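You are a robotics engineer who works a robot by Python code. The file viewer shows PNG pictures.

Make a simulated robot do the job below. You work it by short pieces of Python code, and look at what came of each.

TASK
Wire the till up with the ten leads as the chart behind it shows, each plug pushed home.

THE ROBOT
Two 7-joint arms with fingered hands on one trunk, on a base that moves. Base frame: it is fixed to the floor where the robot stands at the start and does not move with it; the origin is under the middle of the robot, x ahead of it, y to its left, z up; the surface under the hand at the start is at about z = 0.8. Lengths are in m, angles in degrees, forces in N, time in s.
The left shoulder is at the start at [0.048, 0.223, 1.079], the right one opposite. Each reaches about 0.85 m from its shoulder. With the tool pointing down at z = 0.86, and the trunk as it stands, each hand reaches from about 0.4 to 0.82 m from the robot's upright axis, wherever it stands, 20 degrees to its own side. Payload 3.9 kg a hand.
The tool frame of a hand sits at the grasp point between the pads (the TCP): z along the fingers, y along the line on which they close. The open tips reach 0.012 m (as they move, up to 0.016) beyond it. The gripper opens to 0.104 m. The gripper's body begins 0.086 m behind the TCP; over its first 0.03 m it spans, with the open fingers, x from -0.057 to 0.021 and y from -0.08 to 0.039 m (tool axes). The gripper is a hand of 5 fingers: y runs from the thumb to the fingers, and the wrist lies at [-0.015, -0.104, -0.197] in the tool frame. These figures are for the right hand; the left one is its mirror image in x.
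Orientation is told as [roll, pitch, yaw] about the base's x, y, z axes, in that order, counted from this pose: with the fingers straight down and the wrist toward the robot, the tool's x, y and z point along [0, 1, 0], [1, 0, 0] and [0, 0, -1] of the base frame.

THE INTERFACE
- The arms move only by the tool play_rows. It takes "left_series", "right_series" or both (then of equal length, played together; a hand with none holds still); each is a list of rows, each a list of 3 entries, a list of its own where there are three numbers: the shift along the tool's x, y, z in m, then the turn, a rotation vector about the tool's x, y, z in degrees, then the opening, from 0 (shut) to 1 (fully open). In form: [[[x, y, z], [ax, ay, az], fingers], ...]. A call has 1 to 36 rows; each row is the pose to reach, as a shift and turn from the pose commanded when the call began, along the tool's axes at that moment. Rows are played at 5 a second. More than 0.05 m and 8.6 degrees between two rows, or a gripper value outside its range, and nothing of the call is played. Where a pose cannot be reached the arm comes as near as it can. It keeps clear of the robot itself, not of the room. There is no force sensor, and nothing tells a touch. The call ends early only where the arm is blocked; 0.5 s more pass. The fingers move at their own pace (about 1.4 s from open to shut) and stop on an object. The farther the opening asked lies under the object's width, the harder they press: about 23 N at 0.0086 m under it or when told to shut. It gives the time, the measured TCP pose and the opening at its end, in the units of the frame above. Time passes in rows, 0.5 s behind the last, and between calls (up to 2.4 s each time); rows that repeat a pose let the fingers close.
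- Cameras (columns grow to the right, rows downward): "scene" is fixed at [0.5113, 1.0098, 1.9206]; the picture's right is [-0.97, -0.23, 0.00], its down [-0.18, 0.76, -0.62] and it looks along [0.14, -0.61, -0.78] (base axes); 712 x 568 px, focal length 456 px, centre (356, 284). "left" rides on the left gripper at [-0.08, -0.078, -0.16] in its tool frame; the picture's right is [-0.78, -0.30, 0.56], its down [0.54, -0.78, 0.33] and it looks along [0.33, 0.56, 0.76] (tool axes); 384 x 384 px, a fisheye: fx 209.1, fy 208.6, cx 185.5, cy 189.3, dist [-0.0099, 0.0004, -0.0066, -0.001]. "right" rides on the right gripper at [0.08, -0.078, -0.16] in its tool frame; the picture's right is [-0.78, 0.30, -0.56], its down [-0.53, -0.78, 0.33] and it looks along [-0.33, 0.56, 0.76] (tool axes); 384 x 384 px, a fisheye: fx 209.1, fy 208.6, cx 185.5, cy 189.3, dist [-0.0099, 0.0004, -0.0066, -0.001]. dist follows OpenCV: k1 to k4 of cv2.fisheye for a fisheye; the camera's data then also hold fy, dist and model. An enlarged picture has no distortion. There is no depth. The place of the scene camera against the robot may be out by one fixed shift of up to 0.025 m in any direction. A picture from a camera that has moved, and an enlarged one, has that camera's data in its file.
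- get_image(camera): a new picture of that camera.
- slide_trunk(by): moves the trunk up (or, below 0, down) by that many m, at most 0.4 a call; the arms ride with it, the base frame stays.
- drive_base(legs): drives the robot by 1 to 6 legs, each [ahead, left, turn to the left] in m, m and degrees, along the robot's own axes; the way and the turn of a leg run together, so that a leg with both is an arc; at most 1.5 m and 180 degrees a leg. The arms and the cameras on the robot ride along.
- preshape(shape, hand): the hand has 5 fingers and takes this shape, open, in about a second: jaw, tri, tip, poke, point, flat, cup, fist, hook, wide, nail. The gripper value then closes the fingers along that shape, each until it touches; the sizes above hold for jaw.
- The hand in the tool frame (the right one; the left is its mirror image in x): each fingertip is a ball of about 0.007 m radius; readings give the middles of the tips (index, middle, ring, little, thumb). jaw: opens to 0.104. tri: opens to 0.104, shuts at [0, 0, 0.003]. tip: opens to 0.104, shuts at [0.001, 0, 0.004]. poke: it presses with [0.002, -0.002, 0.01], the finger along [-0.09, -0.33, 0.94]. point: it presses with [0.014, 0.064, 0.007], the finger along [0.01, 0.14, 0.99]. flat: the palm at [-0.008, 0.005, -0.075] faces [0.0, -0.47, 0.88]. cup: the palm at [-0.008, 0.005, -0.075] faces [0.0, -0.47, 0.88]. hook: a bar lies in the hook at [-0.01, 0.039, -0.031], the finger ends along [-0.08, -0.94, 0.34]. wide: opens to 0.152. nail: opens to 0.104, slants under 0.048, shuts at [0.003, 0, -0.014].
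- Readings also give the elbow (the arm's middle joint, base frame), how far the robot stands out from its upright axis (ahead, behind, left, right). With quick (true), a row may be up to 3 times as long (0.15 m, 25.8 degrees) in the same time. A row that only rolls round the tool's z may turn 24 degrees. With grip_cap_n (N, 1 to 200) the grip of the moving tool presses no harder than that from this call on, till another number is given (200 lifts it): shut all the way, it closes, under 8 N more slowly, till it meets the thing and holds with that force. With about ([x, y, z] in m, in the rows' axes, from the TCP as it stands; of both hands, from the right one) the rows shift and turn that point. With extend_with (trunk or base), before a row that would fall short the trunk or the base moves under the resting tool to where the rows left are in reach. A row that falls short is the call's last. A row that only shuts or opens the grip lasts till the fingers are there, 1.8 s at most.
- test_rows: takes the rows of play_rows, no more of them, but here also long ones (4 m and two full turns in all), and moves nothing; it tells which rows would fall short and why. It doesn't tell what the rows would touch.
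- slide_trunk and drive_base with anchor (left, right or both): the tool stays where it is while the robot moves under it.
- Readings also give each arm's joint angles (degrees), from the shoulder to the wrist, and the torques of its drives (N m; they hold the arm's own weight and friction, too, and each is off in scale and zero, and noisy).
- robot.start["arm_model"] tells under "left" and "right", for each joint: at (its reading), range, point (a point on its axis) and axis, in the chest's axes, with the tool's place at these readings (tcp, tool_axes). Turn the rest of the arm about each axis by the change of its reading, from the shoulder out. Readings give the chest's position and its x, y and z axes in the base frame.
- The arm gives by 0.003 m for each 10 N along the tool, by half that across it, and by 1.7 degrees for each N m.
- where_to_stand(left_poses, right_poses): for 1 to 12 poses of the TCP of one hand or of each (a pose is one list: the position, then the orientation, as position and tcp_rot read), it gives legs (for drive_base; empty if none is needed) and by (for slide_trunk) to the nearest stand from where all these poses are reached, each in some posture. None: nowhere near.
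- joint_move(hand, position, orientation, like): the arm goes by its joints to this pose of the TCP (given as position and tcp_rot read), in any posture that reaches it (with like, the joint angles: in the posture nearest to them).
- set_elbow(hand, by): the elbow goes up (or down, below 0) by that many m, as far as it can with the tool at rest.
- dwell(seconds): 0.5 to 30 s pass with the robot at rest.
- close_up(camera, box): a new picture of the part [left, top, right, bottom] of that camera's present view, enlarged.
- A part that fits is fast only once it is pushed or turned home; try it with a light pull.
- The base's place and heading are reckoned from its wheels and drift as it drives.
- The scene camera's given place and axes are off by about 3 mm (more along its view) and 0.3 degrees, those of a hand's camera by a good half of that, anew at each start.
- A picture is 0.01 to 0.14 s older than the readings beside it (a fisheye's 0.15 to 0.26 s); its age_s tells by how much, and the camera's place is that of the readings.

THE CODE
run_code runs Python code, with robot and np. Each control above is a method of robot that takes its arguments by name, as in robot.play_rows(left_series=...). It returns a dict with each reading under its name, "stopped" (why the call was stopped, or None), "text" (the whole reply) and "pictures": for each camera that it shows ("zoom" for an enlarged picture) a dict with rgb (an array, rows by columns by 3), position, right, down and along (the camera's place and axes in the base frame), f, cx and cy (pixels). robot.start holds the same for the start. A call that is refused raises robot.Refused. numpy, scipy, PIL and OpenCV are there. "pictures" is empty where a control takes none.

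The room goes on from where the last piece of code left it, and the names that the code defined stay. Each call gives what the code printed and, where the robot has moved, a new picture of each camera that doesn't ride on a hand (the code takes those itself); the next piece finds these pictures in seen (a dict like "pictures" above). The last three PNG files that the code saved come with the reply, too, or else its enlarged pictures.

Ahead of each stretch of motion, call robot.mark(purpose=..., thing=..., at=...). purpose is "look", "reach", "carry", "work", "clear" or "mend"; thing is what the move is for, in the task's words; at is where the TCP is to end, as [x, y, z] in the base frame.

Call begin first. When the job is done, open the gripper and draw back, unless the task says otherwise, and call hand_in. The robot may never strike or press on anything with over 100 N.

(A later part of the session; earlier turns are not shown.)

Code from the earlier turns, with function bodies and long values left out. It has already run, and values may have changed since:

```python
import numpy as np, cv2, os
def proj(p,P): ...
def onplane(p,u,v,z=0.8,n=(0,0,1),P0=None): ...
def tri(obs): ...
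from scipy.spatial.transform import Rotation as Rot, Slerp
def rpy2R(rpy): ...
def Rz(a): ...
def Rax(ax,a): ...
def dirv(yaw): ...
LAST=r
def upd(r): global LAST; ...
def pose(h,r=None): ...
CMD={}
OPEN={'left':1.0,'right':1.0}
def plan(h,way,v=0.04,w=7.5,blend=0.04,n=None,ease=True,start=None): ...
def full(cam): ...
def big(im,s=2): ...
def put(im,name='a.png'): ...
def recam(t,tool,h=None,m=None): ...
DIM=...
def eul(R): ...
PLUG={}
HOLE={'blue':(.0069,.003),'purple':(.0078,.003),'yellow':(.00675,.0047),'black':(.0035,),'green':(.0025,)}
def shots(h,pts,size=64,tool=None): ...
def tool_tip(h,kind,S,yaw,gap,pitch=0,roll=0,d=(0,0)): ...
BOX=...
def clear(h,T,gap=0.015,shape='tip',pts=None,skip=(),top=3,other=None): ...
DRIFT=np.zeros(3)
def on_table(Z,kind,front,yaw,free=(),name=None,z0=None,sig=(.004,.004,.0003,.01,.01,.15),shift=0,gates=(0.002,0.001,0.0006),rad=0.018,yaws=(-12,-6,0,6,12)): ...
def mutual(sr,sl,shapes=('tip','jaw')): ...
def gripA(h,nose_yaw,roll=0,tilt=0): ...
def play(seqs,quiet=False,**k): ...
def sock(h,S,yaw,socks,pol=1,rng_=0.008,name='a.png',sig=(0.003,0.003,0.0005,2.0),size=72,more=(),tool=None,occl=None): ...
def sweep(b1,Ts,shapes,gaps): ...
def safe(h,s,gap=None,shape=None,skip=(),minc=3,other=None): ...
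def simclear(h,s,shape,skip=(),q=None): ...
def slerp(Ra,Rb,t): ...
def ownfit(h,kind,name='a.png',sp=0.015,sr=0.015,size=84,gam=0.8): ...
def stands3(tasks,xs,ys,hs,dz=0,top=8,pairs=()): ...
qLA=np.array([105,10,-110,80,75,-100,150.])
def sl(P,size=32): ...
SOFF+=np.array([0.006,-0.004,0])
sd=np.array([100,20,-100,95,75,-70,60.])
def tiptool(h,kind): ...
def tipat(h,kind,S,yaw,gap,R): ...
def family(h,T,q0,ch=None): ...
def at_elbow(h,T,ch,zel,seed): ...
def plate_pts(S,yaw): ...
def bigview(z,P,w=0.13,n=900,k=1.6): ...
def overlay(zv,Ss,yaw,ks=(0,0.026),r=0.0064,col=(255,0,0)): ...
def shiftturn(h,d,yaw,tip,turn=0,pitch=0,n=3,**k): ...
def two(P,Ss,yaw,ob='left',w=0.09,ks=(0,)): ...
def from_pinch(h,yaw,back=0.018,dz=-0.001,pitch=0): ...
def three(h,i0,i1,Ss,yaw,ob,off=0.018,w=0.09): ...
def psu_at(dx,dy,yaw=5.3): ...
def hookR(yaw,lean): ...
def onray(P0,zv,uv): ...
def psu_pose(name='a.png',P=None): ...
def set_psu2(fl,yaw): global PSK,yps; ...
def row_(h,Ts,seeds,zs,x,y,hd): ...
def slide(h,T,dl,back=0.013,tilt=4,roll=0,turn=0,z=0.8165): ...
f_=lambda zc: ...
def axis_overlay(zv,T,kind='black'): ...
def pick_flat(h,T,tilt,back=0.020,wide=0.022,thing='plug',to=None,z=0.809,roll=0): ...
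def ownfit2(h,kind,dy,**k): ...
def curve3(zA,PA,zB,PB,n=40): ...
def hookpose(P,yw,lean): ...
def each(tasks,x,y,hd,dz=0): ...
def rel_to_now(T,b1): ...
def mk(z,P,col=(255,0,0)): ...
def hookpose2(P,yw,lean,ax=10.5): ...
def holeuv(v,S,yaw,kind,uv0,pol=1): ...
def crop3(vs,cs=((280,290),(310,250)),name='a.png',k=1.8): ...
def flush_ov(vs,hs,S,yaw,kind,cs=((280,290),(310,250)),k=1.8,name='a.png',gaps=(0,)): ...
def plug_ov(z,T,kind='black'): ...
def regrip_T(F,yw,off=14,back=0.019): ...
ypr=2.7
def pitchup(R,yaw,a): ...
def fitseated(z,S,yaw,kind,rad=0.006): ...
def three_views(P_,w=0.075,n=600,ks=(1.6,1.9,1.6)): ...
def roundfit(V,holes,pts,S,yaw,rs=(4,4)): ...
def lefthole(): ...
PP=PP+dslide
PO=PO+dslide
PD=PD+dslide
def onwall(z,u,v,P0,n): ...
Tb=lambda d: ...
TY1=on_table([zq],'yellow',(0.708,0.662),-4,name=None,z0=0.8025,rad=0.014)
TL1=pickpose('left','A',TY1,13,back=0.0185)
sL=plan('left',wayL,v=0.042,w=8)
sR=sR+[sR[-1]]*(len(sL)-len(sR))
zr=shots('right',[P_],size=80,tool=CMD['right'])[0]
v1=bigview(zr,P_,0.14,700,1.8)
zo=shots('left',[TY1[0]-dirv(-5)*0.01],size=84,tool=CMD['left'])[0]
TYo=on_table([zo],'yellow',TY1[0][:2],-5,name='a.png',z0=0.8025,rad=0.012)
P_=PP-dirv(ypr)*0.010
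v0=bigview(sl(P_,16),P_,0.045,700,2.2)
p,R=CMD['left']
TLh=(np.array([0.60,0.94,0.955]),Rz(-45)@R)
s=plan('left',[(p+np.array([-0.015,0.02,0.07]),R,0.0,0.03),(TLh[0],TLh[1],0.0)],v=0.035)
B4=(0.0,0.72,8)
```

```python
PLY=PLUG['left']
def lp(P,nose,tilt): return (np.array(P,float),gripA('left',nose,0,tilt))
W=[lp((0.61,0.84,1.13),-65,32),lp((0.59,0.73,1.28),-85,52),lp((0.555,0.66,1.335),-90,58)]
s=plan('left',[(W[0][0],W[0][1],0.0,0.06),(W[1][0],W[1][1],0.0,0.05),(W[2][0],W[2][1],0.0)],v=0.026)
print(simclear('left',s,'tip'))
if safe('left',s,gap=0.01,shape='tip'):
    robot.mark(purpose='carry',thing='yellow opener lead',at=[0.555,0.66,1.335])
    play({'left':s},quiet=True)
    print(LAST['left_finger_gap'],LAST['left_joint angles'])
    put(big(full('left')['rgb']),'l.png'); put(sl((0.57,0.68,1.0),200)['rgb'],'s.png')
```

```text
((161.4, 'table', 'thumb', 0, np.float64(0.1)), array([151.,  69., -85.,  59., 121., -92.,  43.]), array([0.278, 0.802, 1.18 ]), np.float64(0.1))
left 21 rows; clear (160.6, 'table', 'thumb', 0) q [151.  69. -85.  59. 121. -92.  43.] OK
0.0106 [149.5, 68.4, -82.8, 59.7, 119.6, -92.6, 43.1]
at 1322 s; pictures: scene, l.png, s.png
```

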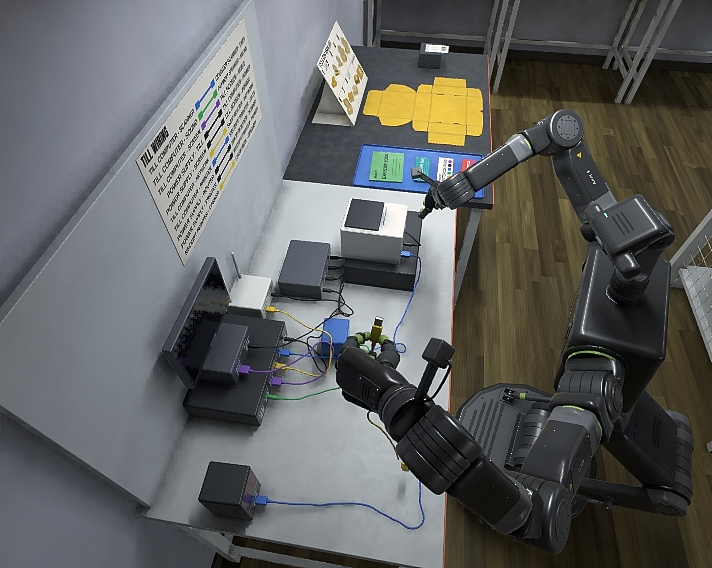

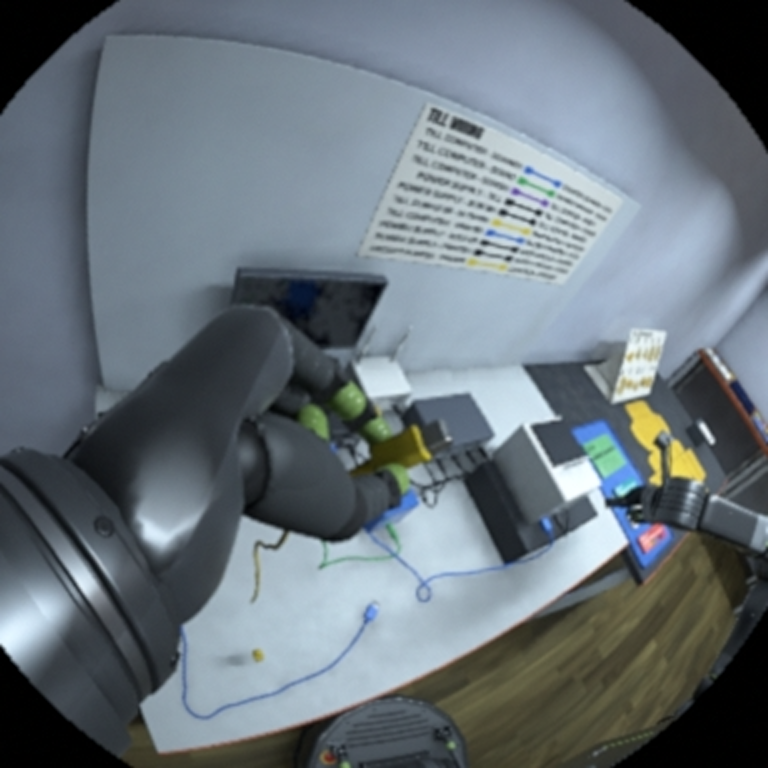

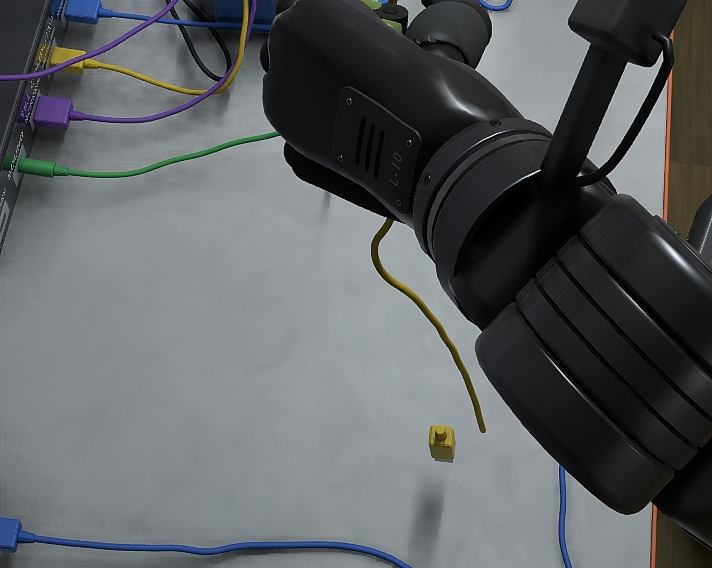

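```python
upd(robot.dwell(seconds=2.0))
put(big(full('left')['rgb']),'l.png'); put(sl((0.57,0.68,1.0),200)['rgb'],'s.png'); print(LAST['t'])
```

```text
1326.5
at 1328 s; pictures: scene, l.png, s.png
```

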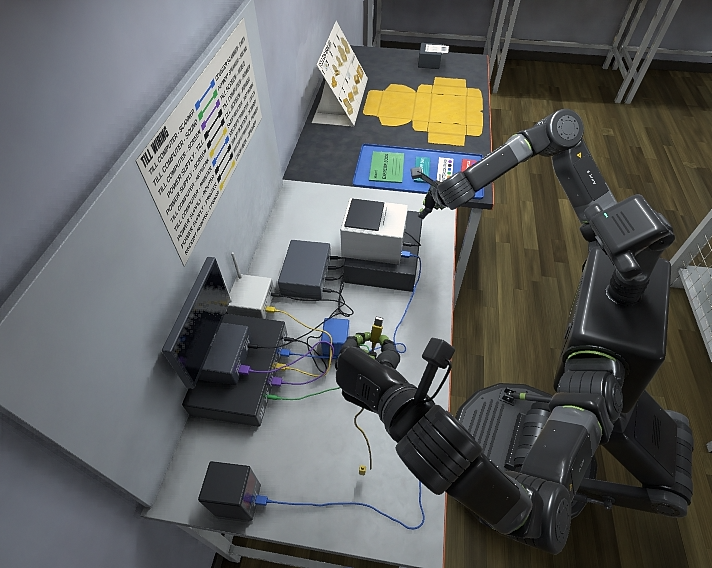

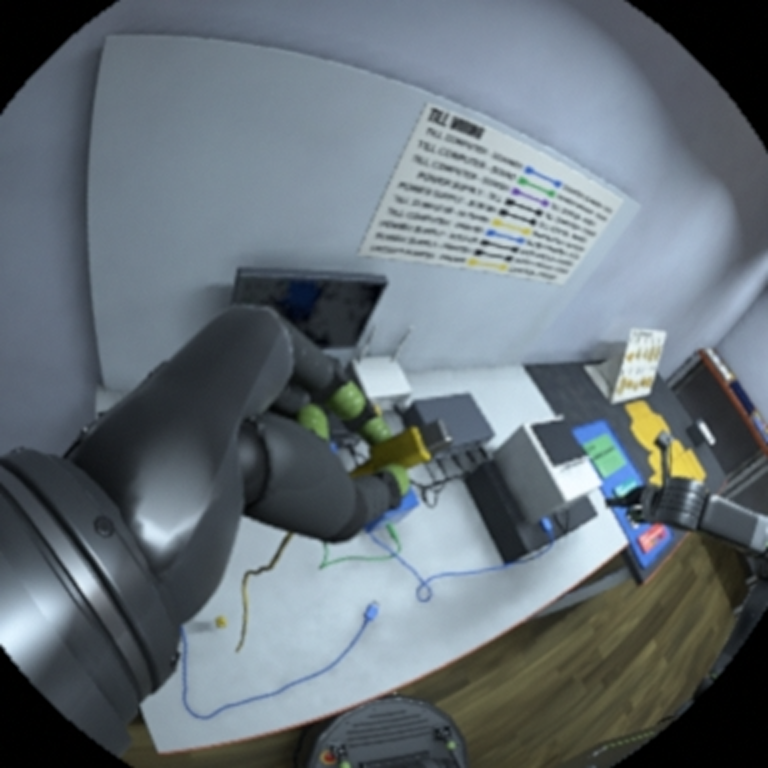

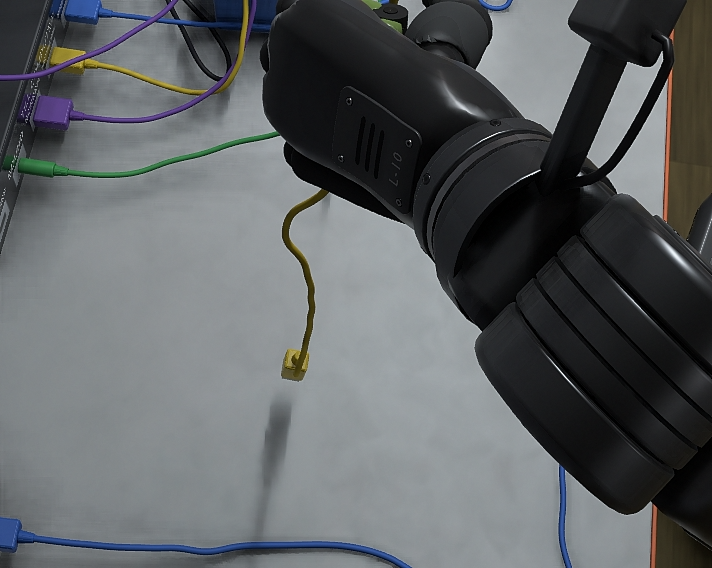

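```python
def smooth(h,p1,R1,N,ramp=6.5):
    p,R=CMD[h]; t=np.arange(1,N+1); tt=np.linspace(0,N,2001); v=np.minimum(1,np.minimum(tt/ramp,(N-tt)/ramp)); u=np.interp(t,tt,np.cumsum(v)/v.sum())
    return [(p+(np.array(p1)-p)*a,slerp(R,R1,a),OPEN[h]) for a in u]
s=smooth('left',(0.455,0.27,1.345),CMD['left'][1],20)
pr,Rr=CMD['right']
sR=plan('right',[(np.array([0.47,-0.10,1.05]),rpy2R([0,0,-40]),0.0,0.05),(np.array([0.46,-0.14,1.03]),rpy2R([0,0,0]),0.0)],n=20)
print(len(sR)); ok=safe('left',s,gap=0.01,shape='tip')&safe('right',sR,shape='nail'); mutual(sR,s,('nail','tip'))
if ok and len(sR)==20:
    robot.mark(purpose='carry',thing='yellow opener lead',at=[0.455,0.27,1.345])
    play({'left':s,'right':sR},quiet=True)
    ims=[];Zs=[]
    for i in range(6):
        z_=robot.get_image(camera='scene'); zz=dict(z_['pictures']['scene']); zz['position']=np.array(zz['position'])+SOFF; Zs.append(zz); print(z_.get('t'),end=' ')
        ims.append(big(zz['rgb'][230:400,370:470],3))
    put(np.hstack(ims),'a.png'); put(np.hstack([big(full('left')['rgb']),big(full('right')['rgb'])]),'l.png')
```

```text
20
left 20 rows; clear (296.2, 'table', 'arm', 4) q [154.  43. -87. 100. 106. -64. 105.] OK
right 20 rows; clear (54.8, 'printer', 'thumb', 0) q [ 147.   69. -121.  101.   97.  -66.   18.] OK
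mutual (321.4, 'other thumb', 'cam')
None None None None None None
at 1338 s; pictures: scene, a.png, l.png
```

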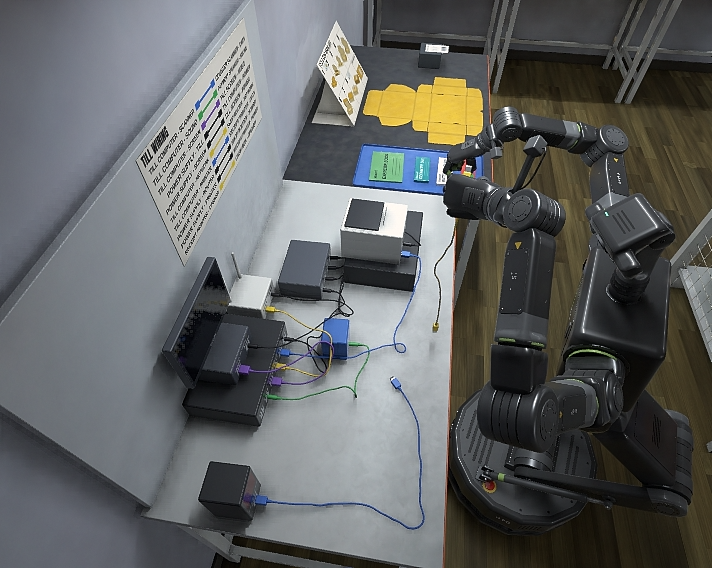

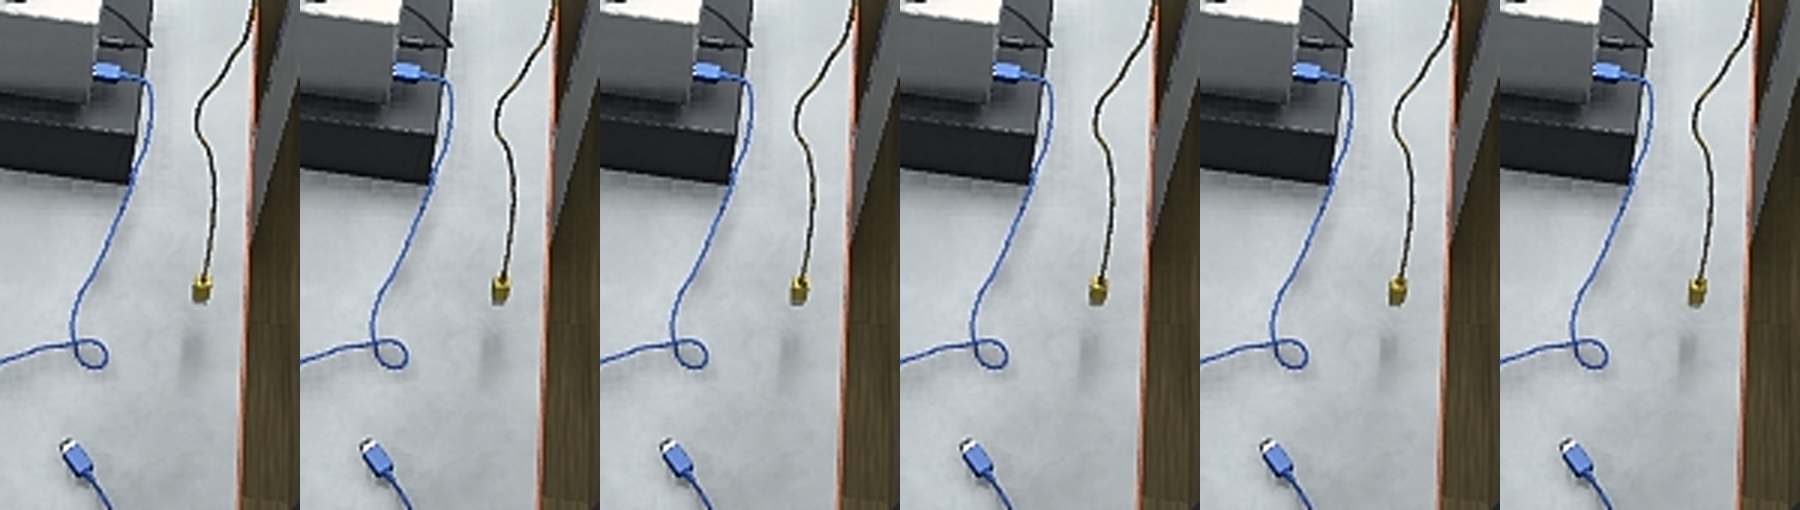

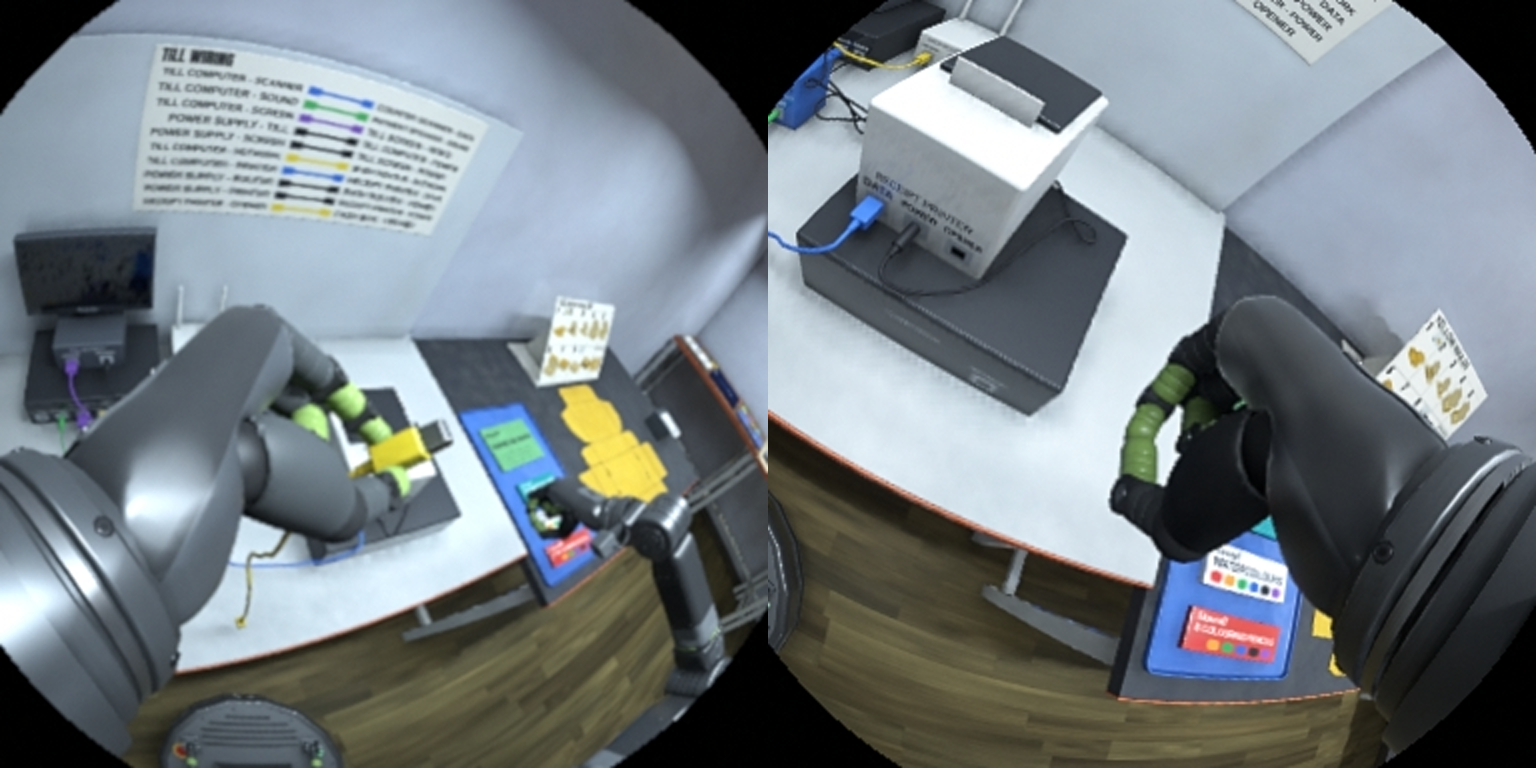

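```python
zl=recam(dict(full('left'),cam='left'),pose('left')); zf=dict(full('scene')); zf['position']=np.array(zf['position'])+SOFF
X,r_=tri([(zf,435.7,327),(zl,120.5,311.5)]); print(X,r_)
z=sl(X,30); v0=bigview(z,X,0.07,600,1.6); v1=bigview(shots('left',[X],size=40,tool=pose('left'))[0],X,0.07,600,1.6)
def boxov(v,T,kind):
    D=DIM[kind]; im=v['rgb'].copy(); P=lambda X_:np.round(proj(v,X_)*8).astype(np.int32)
    C_=np.array([[T[0]+T[1]@np.array([-e*D['L'],a*D['w'],b*D['h']]) for a,b in [(1,1),(-1,1),(-1,-1),(1,-1)]] for e in (0,1)])
    for e in (0,1): cv2.polylines(im,[P(C_[e])],True,(255,0,0),1,cv2.LINE_AA,3)
    for j in range(4): cv2.polylines(im,[P(C_[:,j])],False,(255,0,0),1,cv2.LINE_AA,3)
    return im
Th_=(X-[0,0,0.013],Rz(90)@Rax(np.array([0,1.,0]),90))
put(np.hstack([boxov(v,Th_,'yellow') for v in (v0,v1)]),'a.png')
zc=shots('right',[np.array([0.54,-0.07,0.83])],size=60,tool=CMD['right'])[0]; put(big((255*(zc['rgb']/255.)**0.6).astype(np.uint8)),'r.png')
```

```text
[0.4443 0.2964 0.8591] [np.float64(0.00020011948650004282), np.float64(0.00020011948650001883)]
at 1338 s; pictures: a.png, r.png
```

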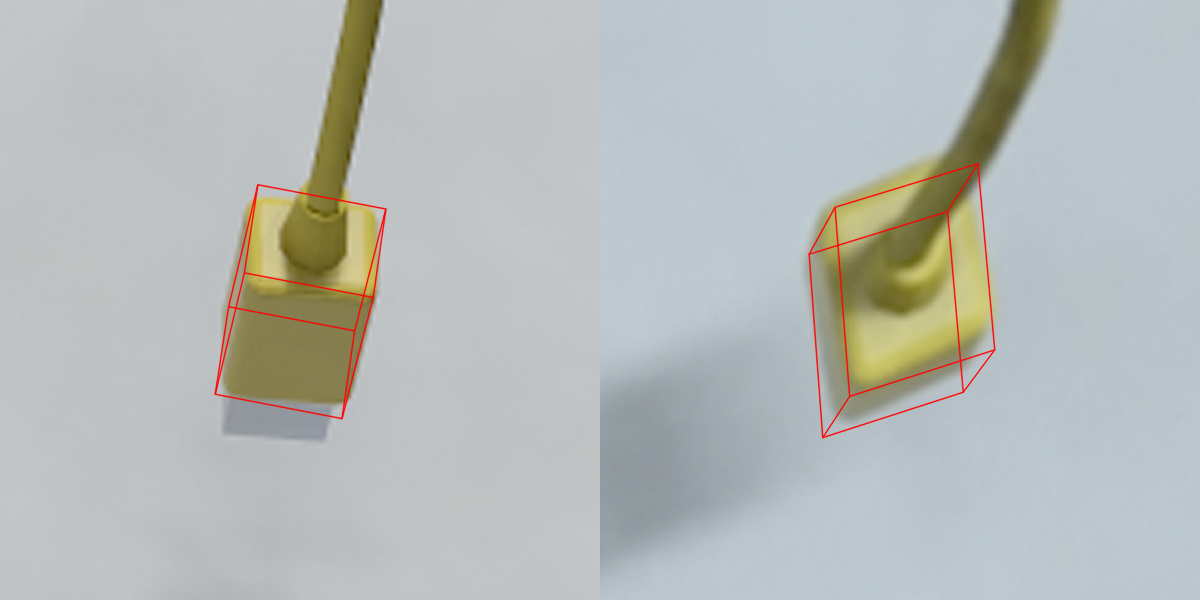

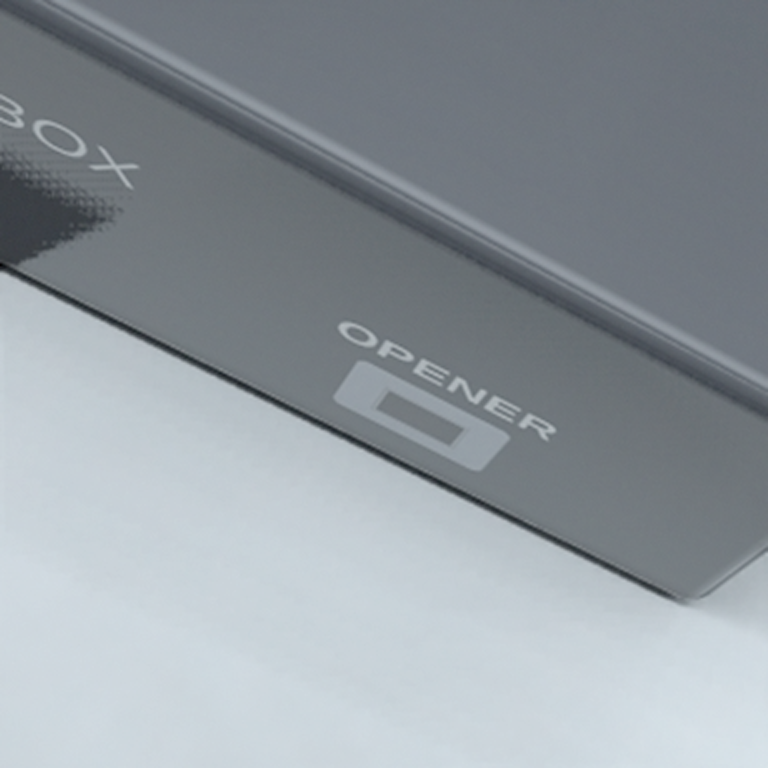

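```python
S0=onplane(zc,421/2,415/2,0.8262); print(S0)
SC,yc,Z_=sock('right',S0,3.6,[(0,'yellow')],pol=1,rng_=0.004,tool=CMD['right'],name='k.png',size=48); print(SC,yc)
W=[lp((0.456,0.262,1.312),-90,58),lp((0.462,0.18,1.275),-88,55),lp((0.468,0.10,1.19),-86,45),lp((0.47,0.075,1.09),-84,32)]
s=plan('left',[(w_[0],w_[1],0.0,0.03) for w_ in W],v=0.018)
print(simclear('left',s,'tip')); mutual([(CMD['right'][0],CMD['right'][1],0)]*len(s),s,('nail','tip'))
if safe('left',s,gap=0.01,shape='tip'):
    robot.mark(purpose='carry',thing='yellow opener lead',at=[0.47,0.075,1.09])
    play({'left':s},quiet=True)
    put(sl((0.46,0.24,0.85),110)['rgb'],'s.png')
```

```text
[ 0.5396 -0.0754  0.8262]
face [ 0.5393 -0.0756  0.826 ] yaw 4.4 moved mm [ 0.1 -0.1 -0.2] n 243 rms 0.09
[ 0.5393 -0.0756  0.826 ] 4.350861276099194
((116.8, 'printer', 'index', 20, np.float64(0.0)), array([ 141.,    5., -102.,   97.,   84.,  -66.,  128.]), array([0.371, 0.48 , 1.29 ]), np.float64(0.1))
mutual (111.5, 'other cam', 'cam')
left 21 rows; clear (114.0, 'printer', 'index', 20) q [ 141.    5. -102.   97.   84.  -66.  128.] OK
at 1343 s; pictures: scene, k.png, s.png
```

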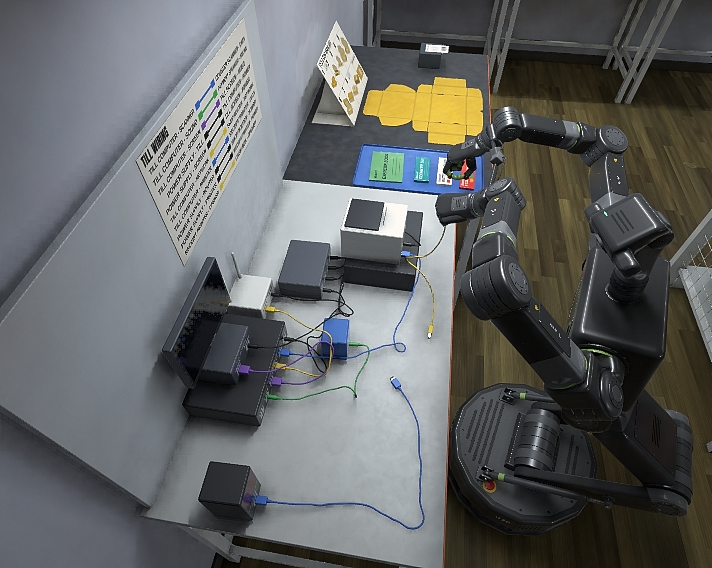

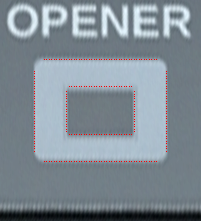

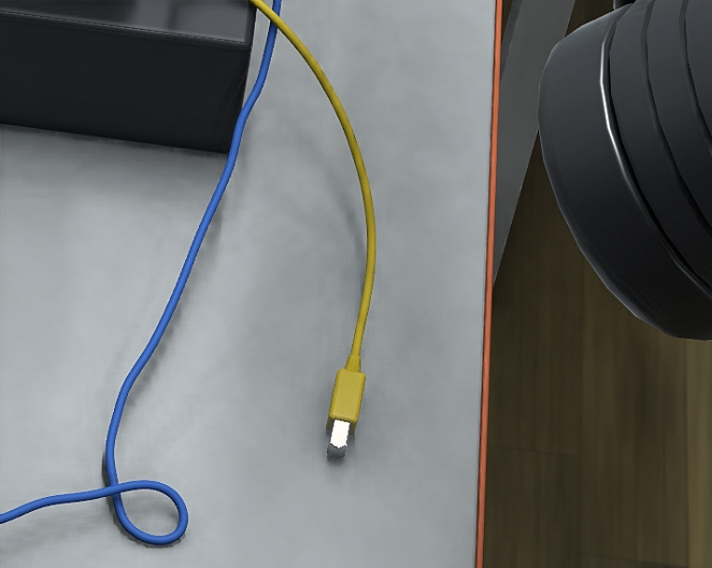

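```python
P_=onplane(z:=sl((0.45,0.29,0.81),30),356,284,0.81); 
zq=sl((0.452,0.285,0.81),24); put(np.hstack([zq['rgb'],sl((0.53,0.12,0.92),70)['rgb']]),'s.png')
zl=full('left'); put(np.hstack([big(zl['rgb']),big(full('right')['rgb'])]),'l.png')
```

```text
at 1343 s; pictures: s.png, l.png
```

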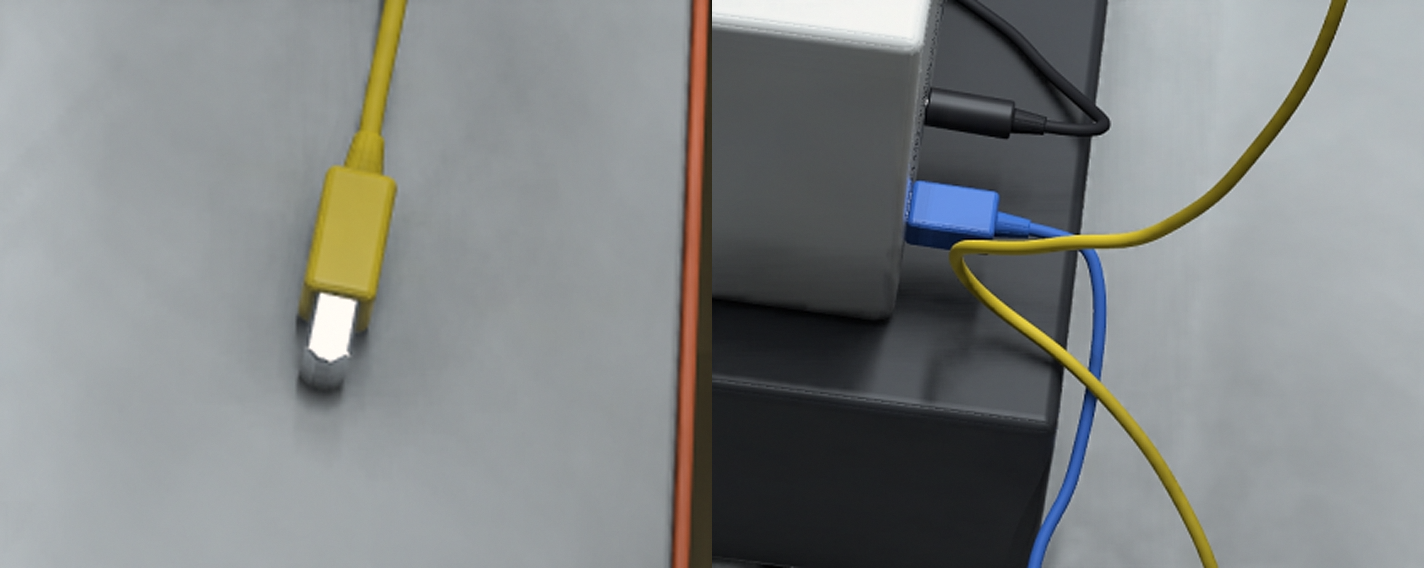

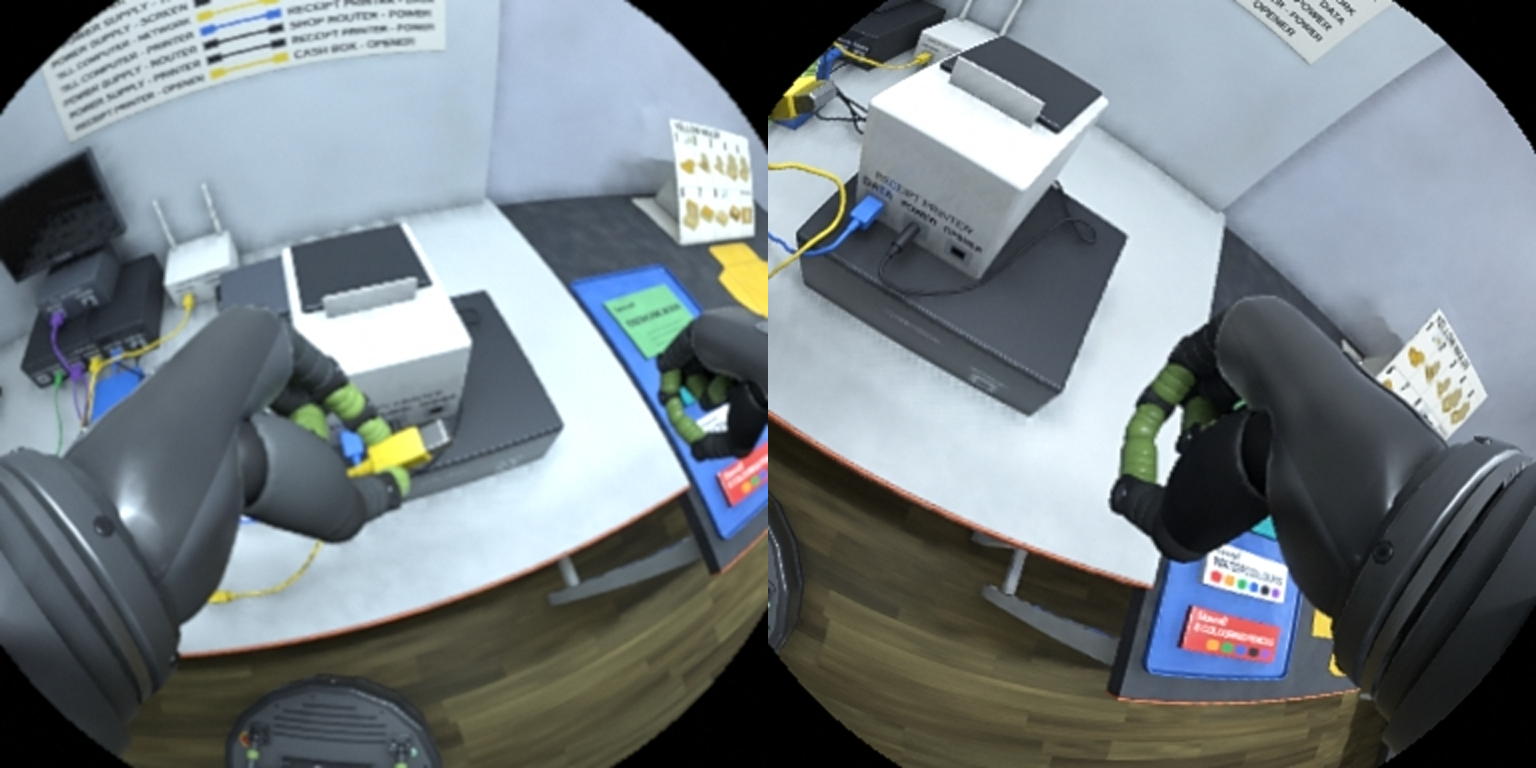

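```python
import inspect
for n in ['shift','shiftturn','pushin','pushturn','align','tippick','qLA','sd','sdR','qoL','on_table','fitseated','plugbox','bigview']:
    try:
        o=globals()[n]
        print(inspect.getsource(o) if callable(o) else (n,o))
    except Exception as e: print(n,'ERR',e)
print(BOX.keys()); print(DIM); print(HOLE); print(SOFF,DRIFT)
z=full('scene'); put(big(z['rgb'],2),'a.png')
print(LAST['text'])
```

```text
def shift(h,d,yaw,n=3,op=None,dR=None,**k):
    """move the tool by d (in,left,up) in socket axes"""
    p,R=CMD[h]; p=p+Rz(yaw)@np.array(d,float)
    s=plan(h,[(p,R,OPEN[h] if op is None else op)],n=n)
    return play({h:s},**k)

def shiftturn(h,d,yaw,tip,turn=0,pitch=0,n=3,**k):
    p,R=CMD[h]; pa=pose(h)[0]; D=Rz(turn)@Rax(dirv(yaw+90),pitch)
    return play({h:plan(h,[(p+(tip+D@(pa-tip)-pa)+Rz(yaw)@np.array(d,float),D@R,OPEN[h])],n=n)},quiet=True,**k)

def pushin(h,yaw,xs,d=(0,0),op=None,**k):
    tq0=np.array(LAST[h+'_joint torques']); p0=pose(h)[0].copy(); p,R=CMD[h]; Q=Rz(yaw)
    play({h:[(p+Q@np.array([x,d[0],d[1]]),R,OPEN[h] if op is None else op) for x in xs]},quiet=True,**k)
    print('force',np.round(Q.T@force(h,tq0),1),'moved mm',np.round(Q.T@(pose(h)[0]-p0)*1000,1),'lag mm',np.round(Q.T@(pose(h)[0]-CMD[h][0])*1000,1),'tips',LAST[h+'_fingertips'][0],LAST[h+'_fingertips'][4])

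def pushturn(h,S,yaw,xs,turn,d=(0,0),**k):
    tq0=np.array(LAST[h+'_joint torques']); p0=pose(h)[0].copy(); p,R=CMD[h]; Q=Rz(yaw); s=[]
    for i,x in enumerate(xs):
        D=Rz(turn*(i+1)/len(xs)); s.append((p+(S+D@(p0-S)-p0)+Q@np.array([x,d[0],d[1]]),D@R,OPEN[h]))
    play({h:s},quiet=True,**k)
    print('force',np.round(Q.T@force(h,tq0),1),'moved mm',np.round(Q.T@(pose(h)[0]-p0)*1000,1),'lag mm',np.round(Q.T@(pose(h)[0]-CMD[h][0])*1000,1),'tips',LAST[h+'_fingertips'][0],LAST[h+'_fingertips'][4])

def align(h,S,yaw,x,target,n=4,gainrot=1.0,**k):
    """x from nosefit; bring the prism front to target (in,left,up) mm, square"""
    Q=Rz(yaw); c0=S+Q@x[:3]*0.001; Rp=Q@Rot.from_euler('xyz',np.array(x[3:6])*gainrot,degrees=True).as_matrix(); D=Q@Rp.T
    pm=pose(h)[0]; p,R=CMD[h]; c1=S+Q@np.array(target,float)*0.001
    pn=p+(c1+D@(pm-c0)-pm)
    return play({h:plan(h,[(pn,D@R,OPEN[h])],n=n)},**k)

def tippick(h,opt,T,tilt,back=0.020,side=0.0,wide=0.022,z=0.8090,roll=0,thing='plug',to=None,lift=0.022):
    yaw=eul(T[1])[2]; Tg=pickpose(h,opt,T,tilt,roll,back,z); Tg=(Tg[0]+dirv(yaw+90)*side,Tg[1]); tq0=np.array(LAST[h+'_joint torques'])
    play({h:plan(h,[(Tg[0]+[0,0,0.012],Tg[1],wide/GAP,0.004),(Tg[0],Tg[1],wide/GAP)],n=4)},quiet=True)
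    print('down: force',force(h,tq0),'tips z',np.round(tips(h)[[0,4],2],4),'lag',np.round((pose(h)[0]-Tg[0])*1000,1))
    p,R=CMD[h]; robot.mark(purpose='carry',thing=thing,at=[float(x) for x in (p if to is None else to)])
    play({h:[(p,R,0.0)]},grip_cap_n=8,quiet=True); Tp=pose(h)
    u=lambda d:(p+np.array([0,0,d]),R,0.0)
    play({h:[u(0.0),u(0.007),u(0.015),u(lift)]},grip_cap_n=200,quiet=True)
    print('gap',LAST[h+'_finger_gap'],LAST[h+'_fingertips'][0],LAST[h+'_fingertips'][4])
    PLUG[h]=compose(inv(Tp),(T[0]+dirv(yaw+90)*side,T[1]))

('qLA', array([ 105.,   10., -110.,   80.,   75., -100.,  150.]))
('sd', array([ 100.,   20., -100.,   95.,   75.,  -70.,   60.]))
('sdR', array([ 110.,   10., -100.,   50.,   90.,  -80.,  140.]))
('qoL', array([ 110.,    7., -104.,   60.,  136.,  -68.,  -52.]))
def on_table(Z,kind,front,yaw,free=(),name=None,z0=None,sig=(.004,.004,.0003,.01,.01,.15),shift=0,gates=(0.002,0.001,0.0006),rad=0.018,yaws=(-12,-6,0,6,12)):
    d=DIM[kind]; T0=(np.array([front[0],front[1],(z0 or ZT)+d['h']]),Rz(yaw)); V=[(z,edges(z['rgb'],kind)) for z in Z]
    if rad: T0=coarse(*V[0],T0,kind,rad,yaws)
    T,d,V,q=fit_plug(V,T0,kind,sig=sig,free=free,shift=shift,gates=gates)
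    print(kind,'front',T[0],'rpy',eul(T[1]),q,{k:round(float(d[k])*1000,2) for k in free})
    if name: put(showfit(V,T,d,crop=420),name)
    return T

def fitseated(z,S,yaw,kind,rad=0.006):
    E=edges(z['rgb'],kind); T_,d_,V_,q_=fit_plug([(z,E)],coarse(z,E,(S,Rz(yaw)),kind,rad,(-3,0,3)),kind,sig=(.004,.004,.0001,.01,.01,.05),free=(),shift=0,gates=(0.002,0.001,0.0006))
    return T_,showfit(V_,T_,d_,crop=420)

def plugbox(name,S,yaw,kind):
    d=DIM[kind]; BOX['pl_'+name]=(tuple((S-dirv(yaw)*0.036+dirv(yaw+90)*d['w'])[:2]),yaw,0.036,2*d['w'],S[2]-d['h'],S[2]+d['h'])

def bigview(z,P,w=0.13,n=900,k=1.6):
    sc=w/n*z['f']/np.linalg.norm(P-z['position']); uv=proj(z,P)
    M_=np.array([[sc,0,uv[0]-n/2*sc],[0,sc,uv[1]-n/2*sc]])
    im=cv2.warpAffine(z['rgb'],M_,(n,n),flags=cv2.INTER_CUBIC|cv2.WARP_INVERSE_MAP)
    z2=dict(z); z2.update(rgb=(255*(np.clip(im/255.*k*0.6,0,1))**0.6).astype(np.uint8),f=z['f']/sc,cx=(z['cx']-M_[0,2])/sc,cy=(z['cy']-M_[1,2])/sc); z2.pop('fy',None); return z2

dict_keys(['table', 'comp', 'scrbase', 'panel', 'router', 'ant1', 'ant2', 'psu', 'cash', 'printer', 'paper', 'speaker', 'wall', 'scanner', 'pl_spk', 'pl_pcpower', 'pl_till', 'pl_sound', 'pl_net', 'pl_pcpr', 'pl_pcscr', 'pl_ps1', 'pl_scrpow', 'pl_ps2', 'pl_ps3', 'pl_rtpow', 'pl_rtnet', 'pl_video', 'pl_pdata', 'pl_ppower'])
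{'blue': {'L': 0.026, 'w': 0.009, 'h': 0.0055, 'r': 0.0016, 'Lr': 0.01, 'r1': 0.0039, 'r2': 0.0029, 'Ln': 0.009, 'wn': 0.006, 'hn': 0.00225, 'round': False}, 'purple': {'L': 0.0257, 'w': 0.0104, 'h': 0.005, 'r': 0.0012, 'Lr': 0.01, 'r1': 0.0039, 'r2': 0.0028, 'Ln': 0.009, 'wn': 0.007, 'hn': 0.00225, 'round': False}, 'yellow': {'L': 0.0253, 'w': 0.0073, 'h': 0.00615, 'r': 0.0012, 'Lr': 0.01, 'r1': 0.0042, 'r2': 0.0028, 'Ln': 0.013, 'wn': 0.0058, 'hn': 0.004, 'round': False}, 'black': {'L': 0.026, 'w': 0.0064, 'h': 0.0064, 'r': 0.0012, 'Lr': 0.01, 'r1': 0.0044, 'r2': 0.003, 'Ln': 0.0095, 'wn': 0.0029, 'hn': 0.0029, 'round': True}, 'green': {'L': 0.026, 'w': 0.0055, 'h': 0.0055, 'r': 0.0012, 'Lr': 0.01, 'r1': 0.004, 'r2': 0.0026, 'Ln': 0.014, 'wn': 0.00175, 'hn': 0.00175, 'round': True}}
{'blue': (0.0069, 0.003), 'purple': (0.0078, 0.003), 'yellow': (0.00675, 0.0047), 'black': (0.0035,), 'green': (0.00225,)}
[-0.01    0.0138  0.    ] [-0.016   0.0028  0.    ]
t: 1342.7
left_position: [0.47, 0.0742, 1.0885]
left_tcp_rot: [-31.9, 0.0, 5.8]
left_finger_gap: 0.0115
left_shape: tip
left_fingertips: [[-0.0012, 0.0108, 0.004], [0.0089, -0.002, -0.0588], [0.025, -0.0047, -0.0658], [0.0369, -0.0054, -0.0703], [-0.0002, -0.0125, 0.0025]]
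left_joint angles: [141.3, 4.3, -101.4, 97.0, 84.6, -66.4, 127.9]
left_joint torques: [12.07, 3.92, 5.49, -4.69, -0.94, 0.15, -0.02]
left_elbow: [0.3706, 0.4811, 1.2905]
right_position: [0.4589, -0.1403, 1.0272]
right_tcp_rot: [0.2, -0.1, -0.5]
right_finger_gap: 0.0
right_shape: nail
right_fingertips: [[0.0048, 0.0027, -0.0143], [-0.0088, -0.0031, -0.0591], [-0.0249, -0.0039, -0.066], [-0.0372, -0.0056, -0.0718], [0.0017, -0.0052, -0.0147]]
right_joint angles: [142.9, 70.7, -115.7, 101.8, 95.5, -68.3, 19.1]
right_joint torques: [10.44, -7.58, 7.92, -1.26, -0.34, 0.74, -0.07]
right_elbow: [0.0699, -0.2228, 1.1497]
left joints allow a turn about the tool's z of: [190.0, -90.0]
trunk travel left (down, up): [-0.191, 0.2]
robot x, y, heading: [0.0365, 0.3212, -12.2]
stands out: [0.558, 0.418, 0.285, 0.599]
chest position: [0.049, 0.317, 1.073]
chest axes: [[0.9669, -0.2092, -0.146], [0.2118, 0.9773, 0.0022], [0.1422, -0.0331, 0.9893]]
at 1343 s; pictures: a.png
```

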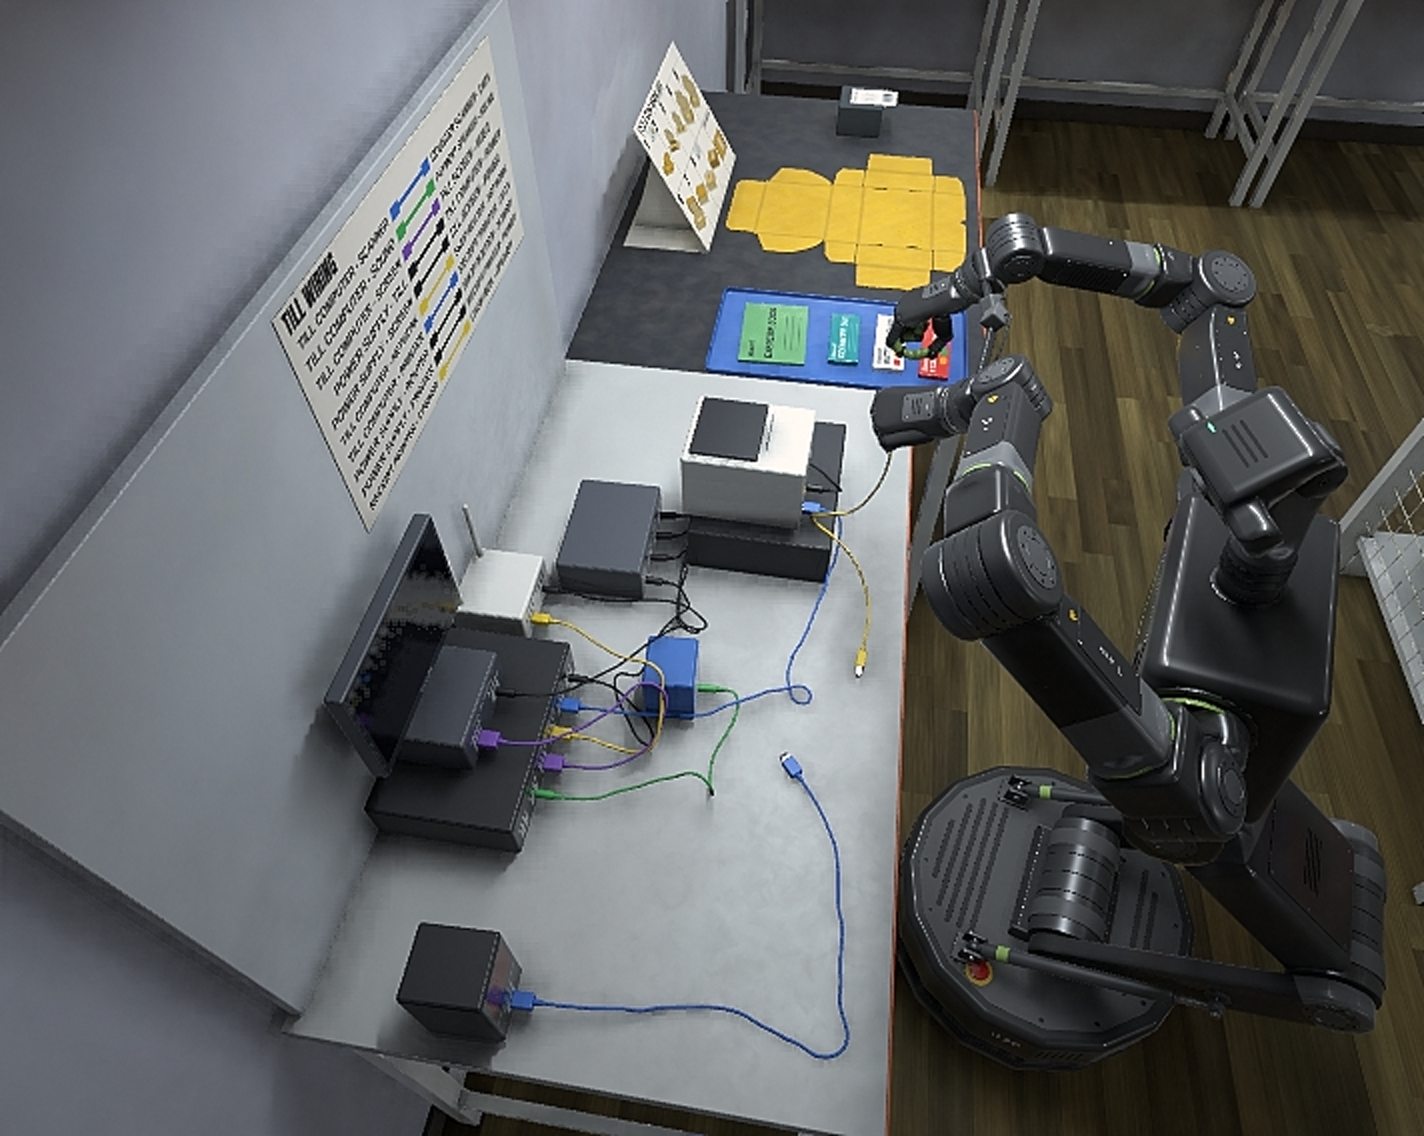

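```python
print(SC,yc,PO,ypr,PD,PP)
z=sl(np.array([0.5,0.15,0.88]),130); put(z['rgb'],'b.png')
z=sl(np.array([0.452,0.27,0.81]),24); put(z['rgb'],'c.png')
print(PLUG['left'][0],eul(PLUG['left'][1]))
Ti=tool_tip('left','yellow',SC,yc,-0.013); Tst=tool_tip('left','yellow',SC,yc,0.03)
print(Ti[0],Rot.from_matrix(Ti[1]).as_euler('xyz',degrees=True), clear('left',Ti,0.0115,'tip'))
print(BOX['cash'],BOX['printer'],BOX['table'])
```

```text
[ 0.5393 -0.0756  0.826 ] 4.350861276099194 [0.5811 0.0051 0.9087] 2.7 [0.5768 0.095  0.9087] [0.579  0.0501 0.9087]
[-0.0184 -0.0017  0.0085] [ 178.5  -13.2 -177.6]
[ 0.5193 -0.0764  0.8301] [ 179.0252   13.2943 -173.5175] [(9.2, 'cash', 'thumb'), (19.6, 'table', 'index'), (64.8, 'printer', 'index')]
((np.float64(0.5230415089399721), np.float64(0.1453139602945312)), 3.6, 0.219, 0.274, 0.8, 0.886) ((np.float64(0.5782668985428571), np.float64(0.11797985987786115)), 2.0, 0.18, 0.136, 0.886, 1.014) ((np.float64(0.34604150893997204), np.float64(0.8628139602945314)), 4, 0.75, 1.2, 0.76, 0.8)
at 1343 s; pictures: b.png, c.png
```

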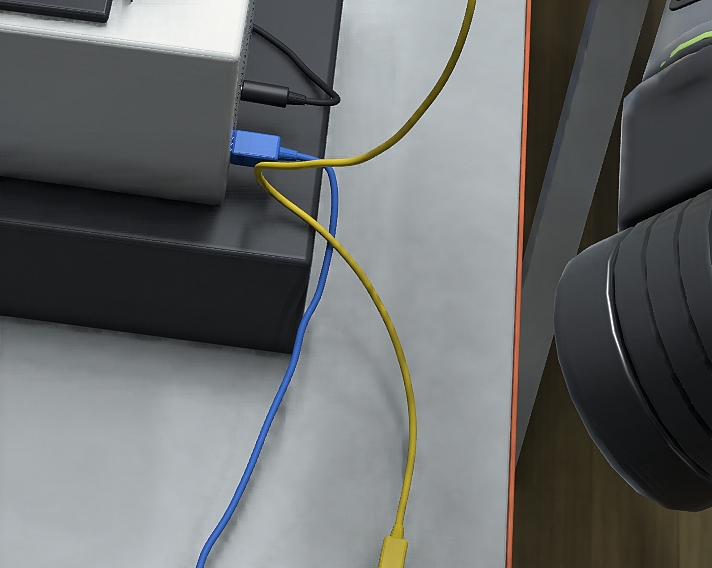

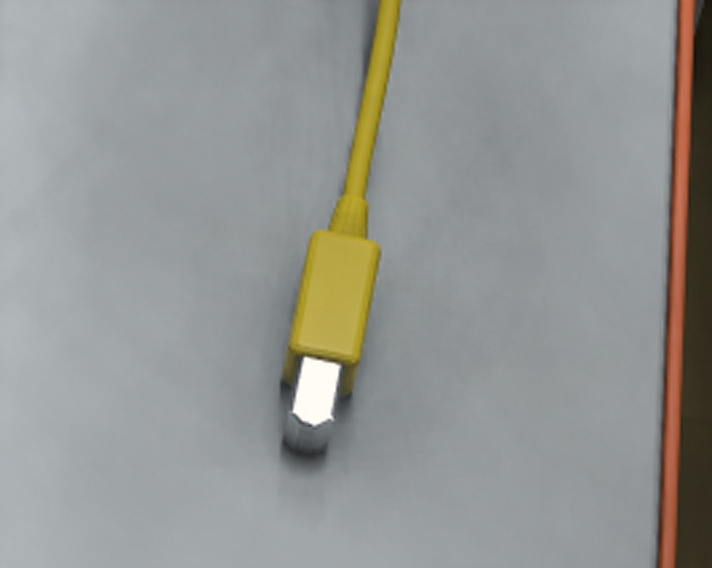

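```python
Tfar=tool_tip('left','yellow',SC,yc,0.08)
TO=(np.array([0.58,-0.33,0.90]),rpy2R([0,0,84]))
tasks=[('left',Ti,'tip',qLA),('left',Tfar,'tip',qLA),('right',TO,'nail',sd)]
stands3(tasks,[-0.09,-0.06,-0.03],[-0.3,-0.25,-0.2,-0.15],[0,10,20],pairs=[(0,2),(1,2)])
```

```text
13 [-0.09 -0.3  20.  ] [13. 14. 40.] [144. 209. 291.  96. 131.] q7 [132. 158. -47.]
10 [-0.06 -0.3  20.  ] [17. 10. 40.] [147. 205. 293.  96. 131.] q7 [144. 162. -42.]
8 [-0.09 -0.3  10.  ] [23.  8. 40.] [150. 204. 288.  96. 131.] q7 [147. 164. -54.]
7 [-0.06 -0.25 20.  ] [11.  7. 40.] [142. 202. 291.  96. 131.] q7 [143. 165. -47.]
6 [-0.03 -0.3  20.  ] [19.  6. 40.] [149. 200. 294.  96. 131.] q7 [152. 166. -37.]
6 [-0.09 -0.25 10.  ] [19.  6. 40.] [148. 215. 287.  96. 131.] q7 [148. 166. -57.]
6 [-0.09 -0.2  10.  ] [13.  6. 40.] [144. 216. 287.  96. 131.] q7 [147. 165. -62.]
5 [-0.09 -0.15 10.  ] [ 5.  5. 37.] [139. 210. 287.  96. 131.] q7 [141. 167. -69.]
at 1343 s; pictures: none, as the robot has not moved
```

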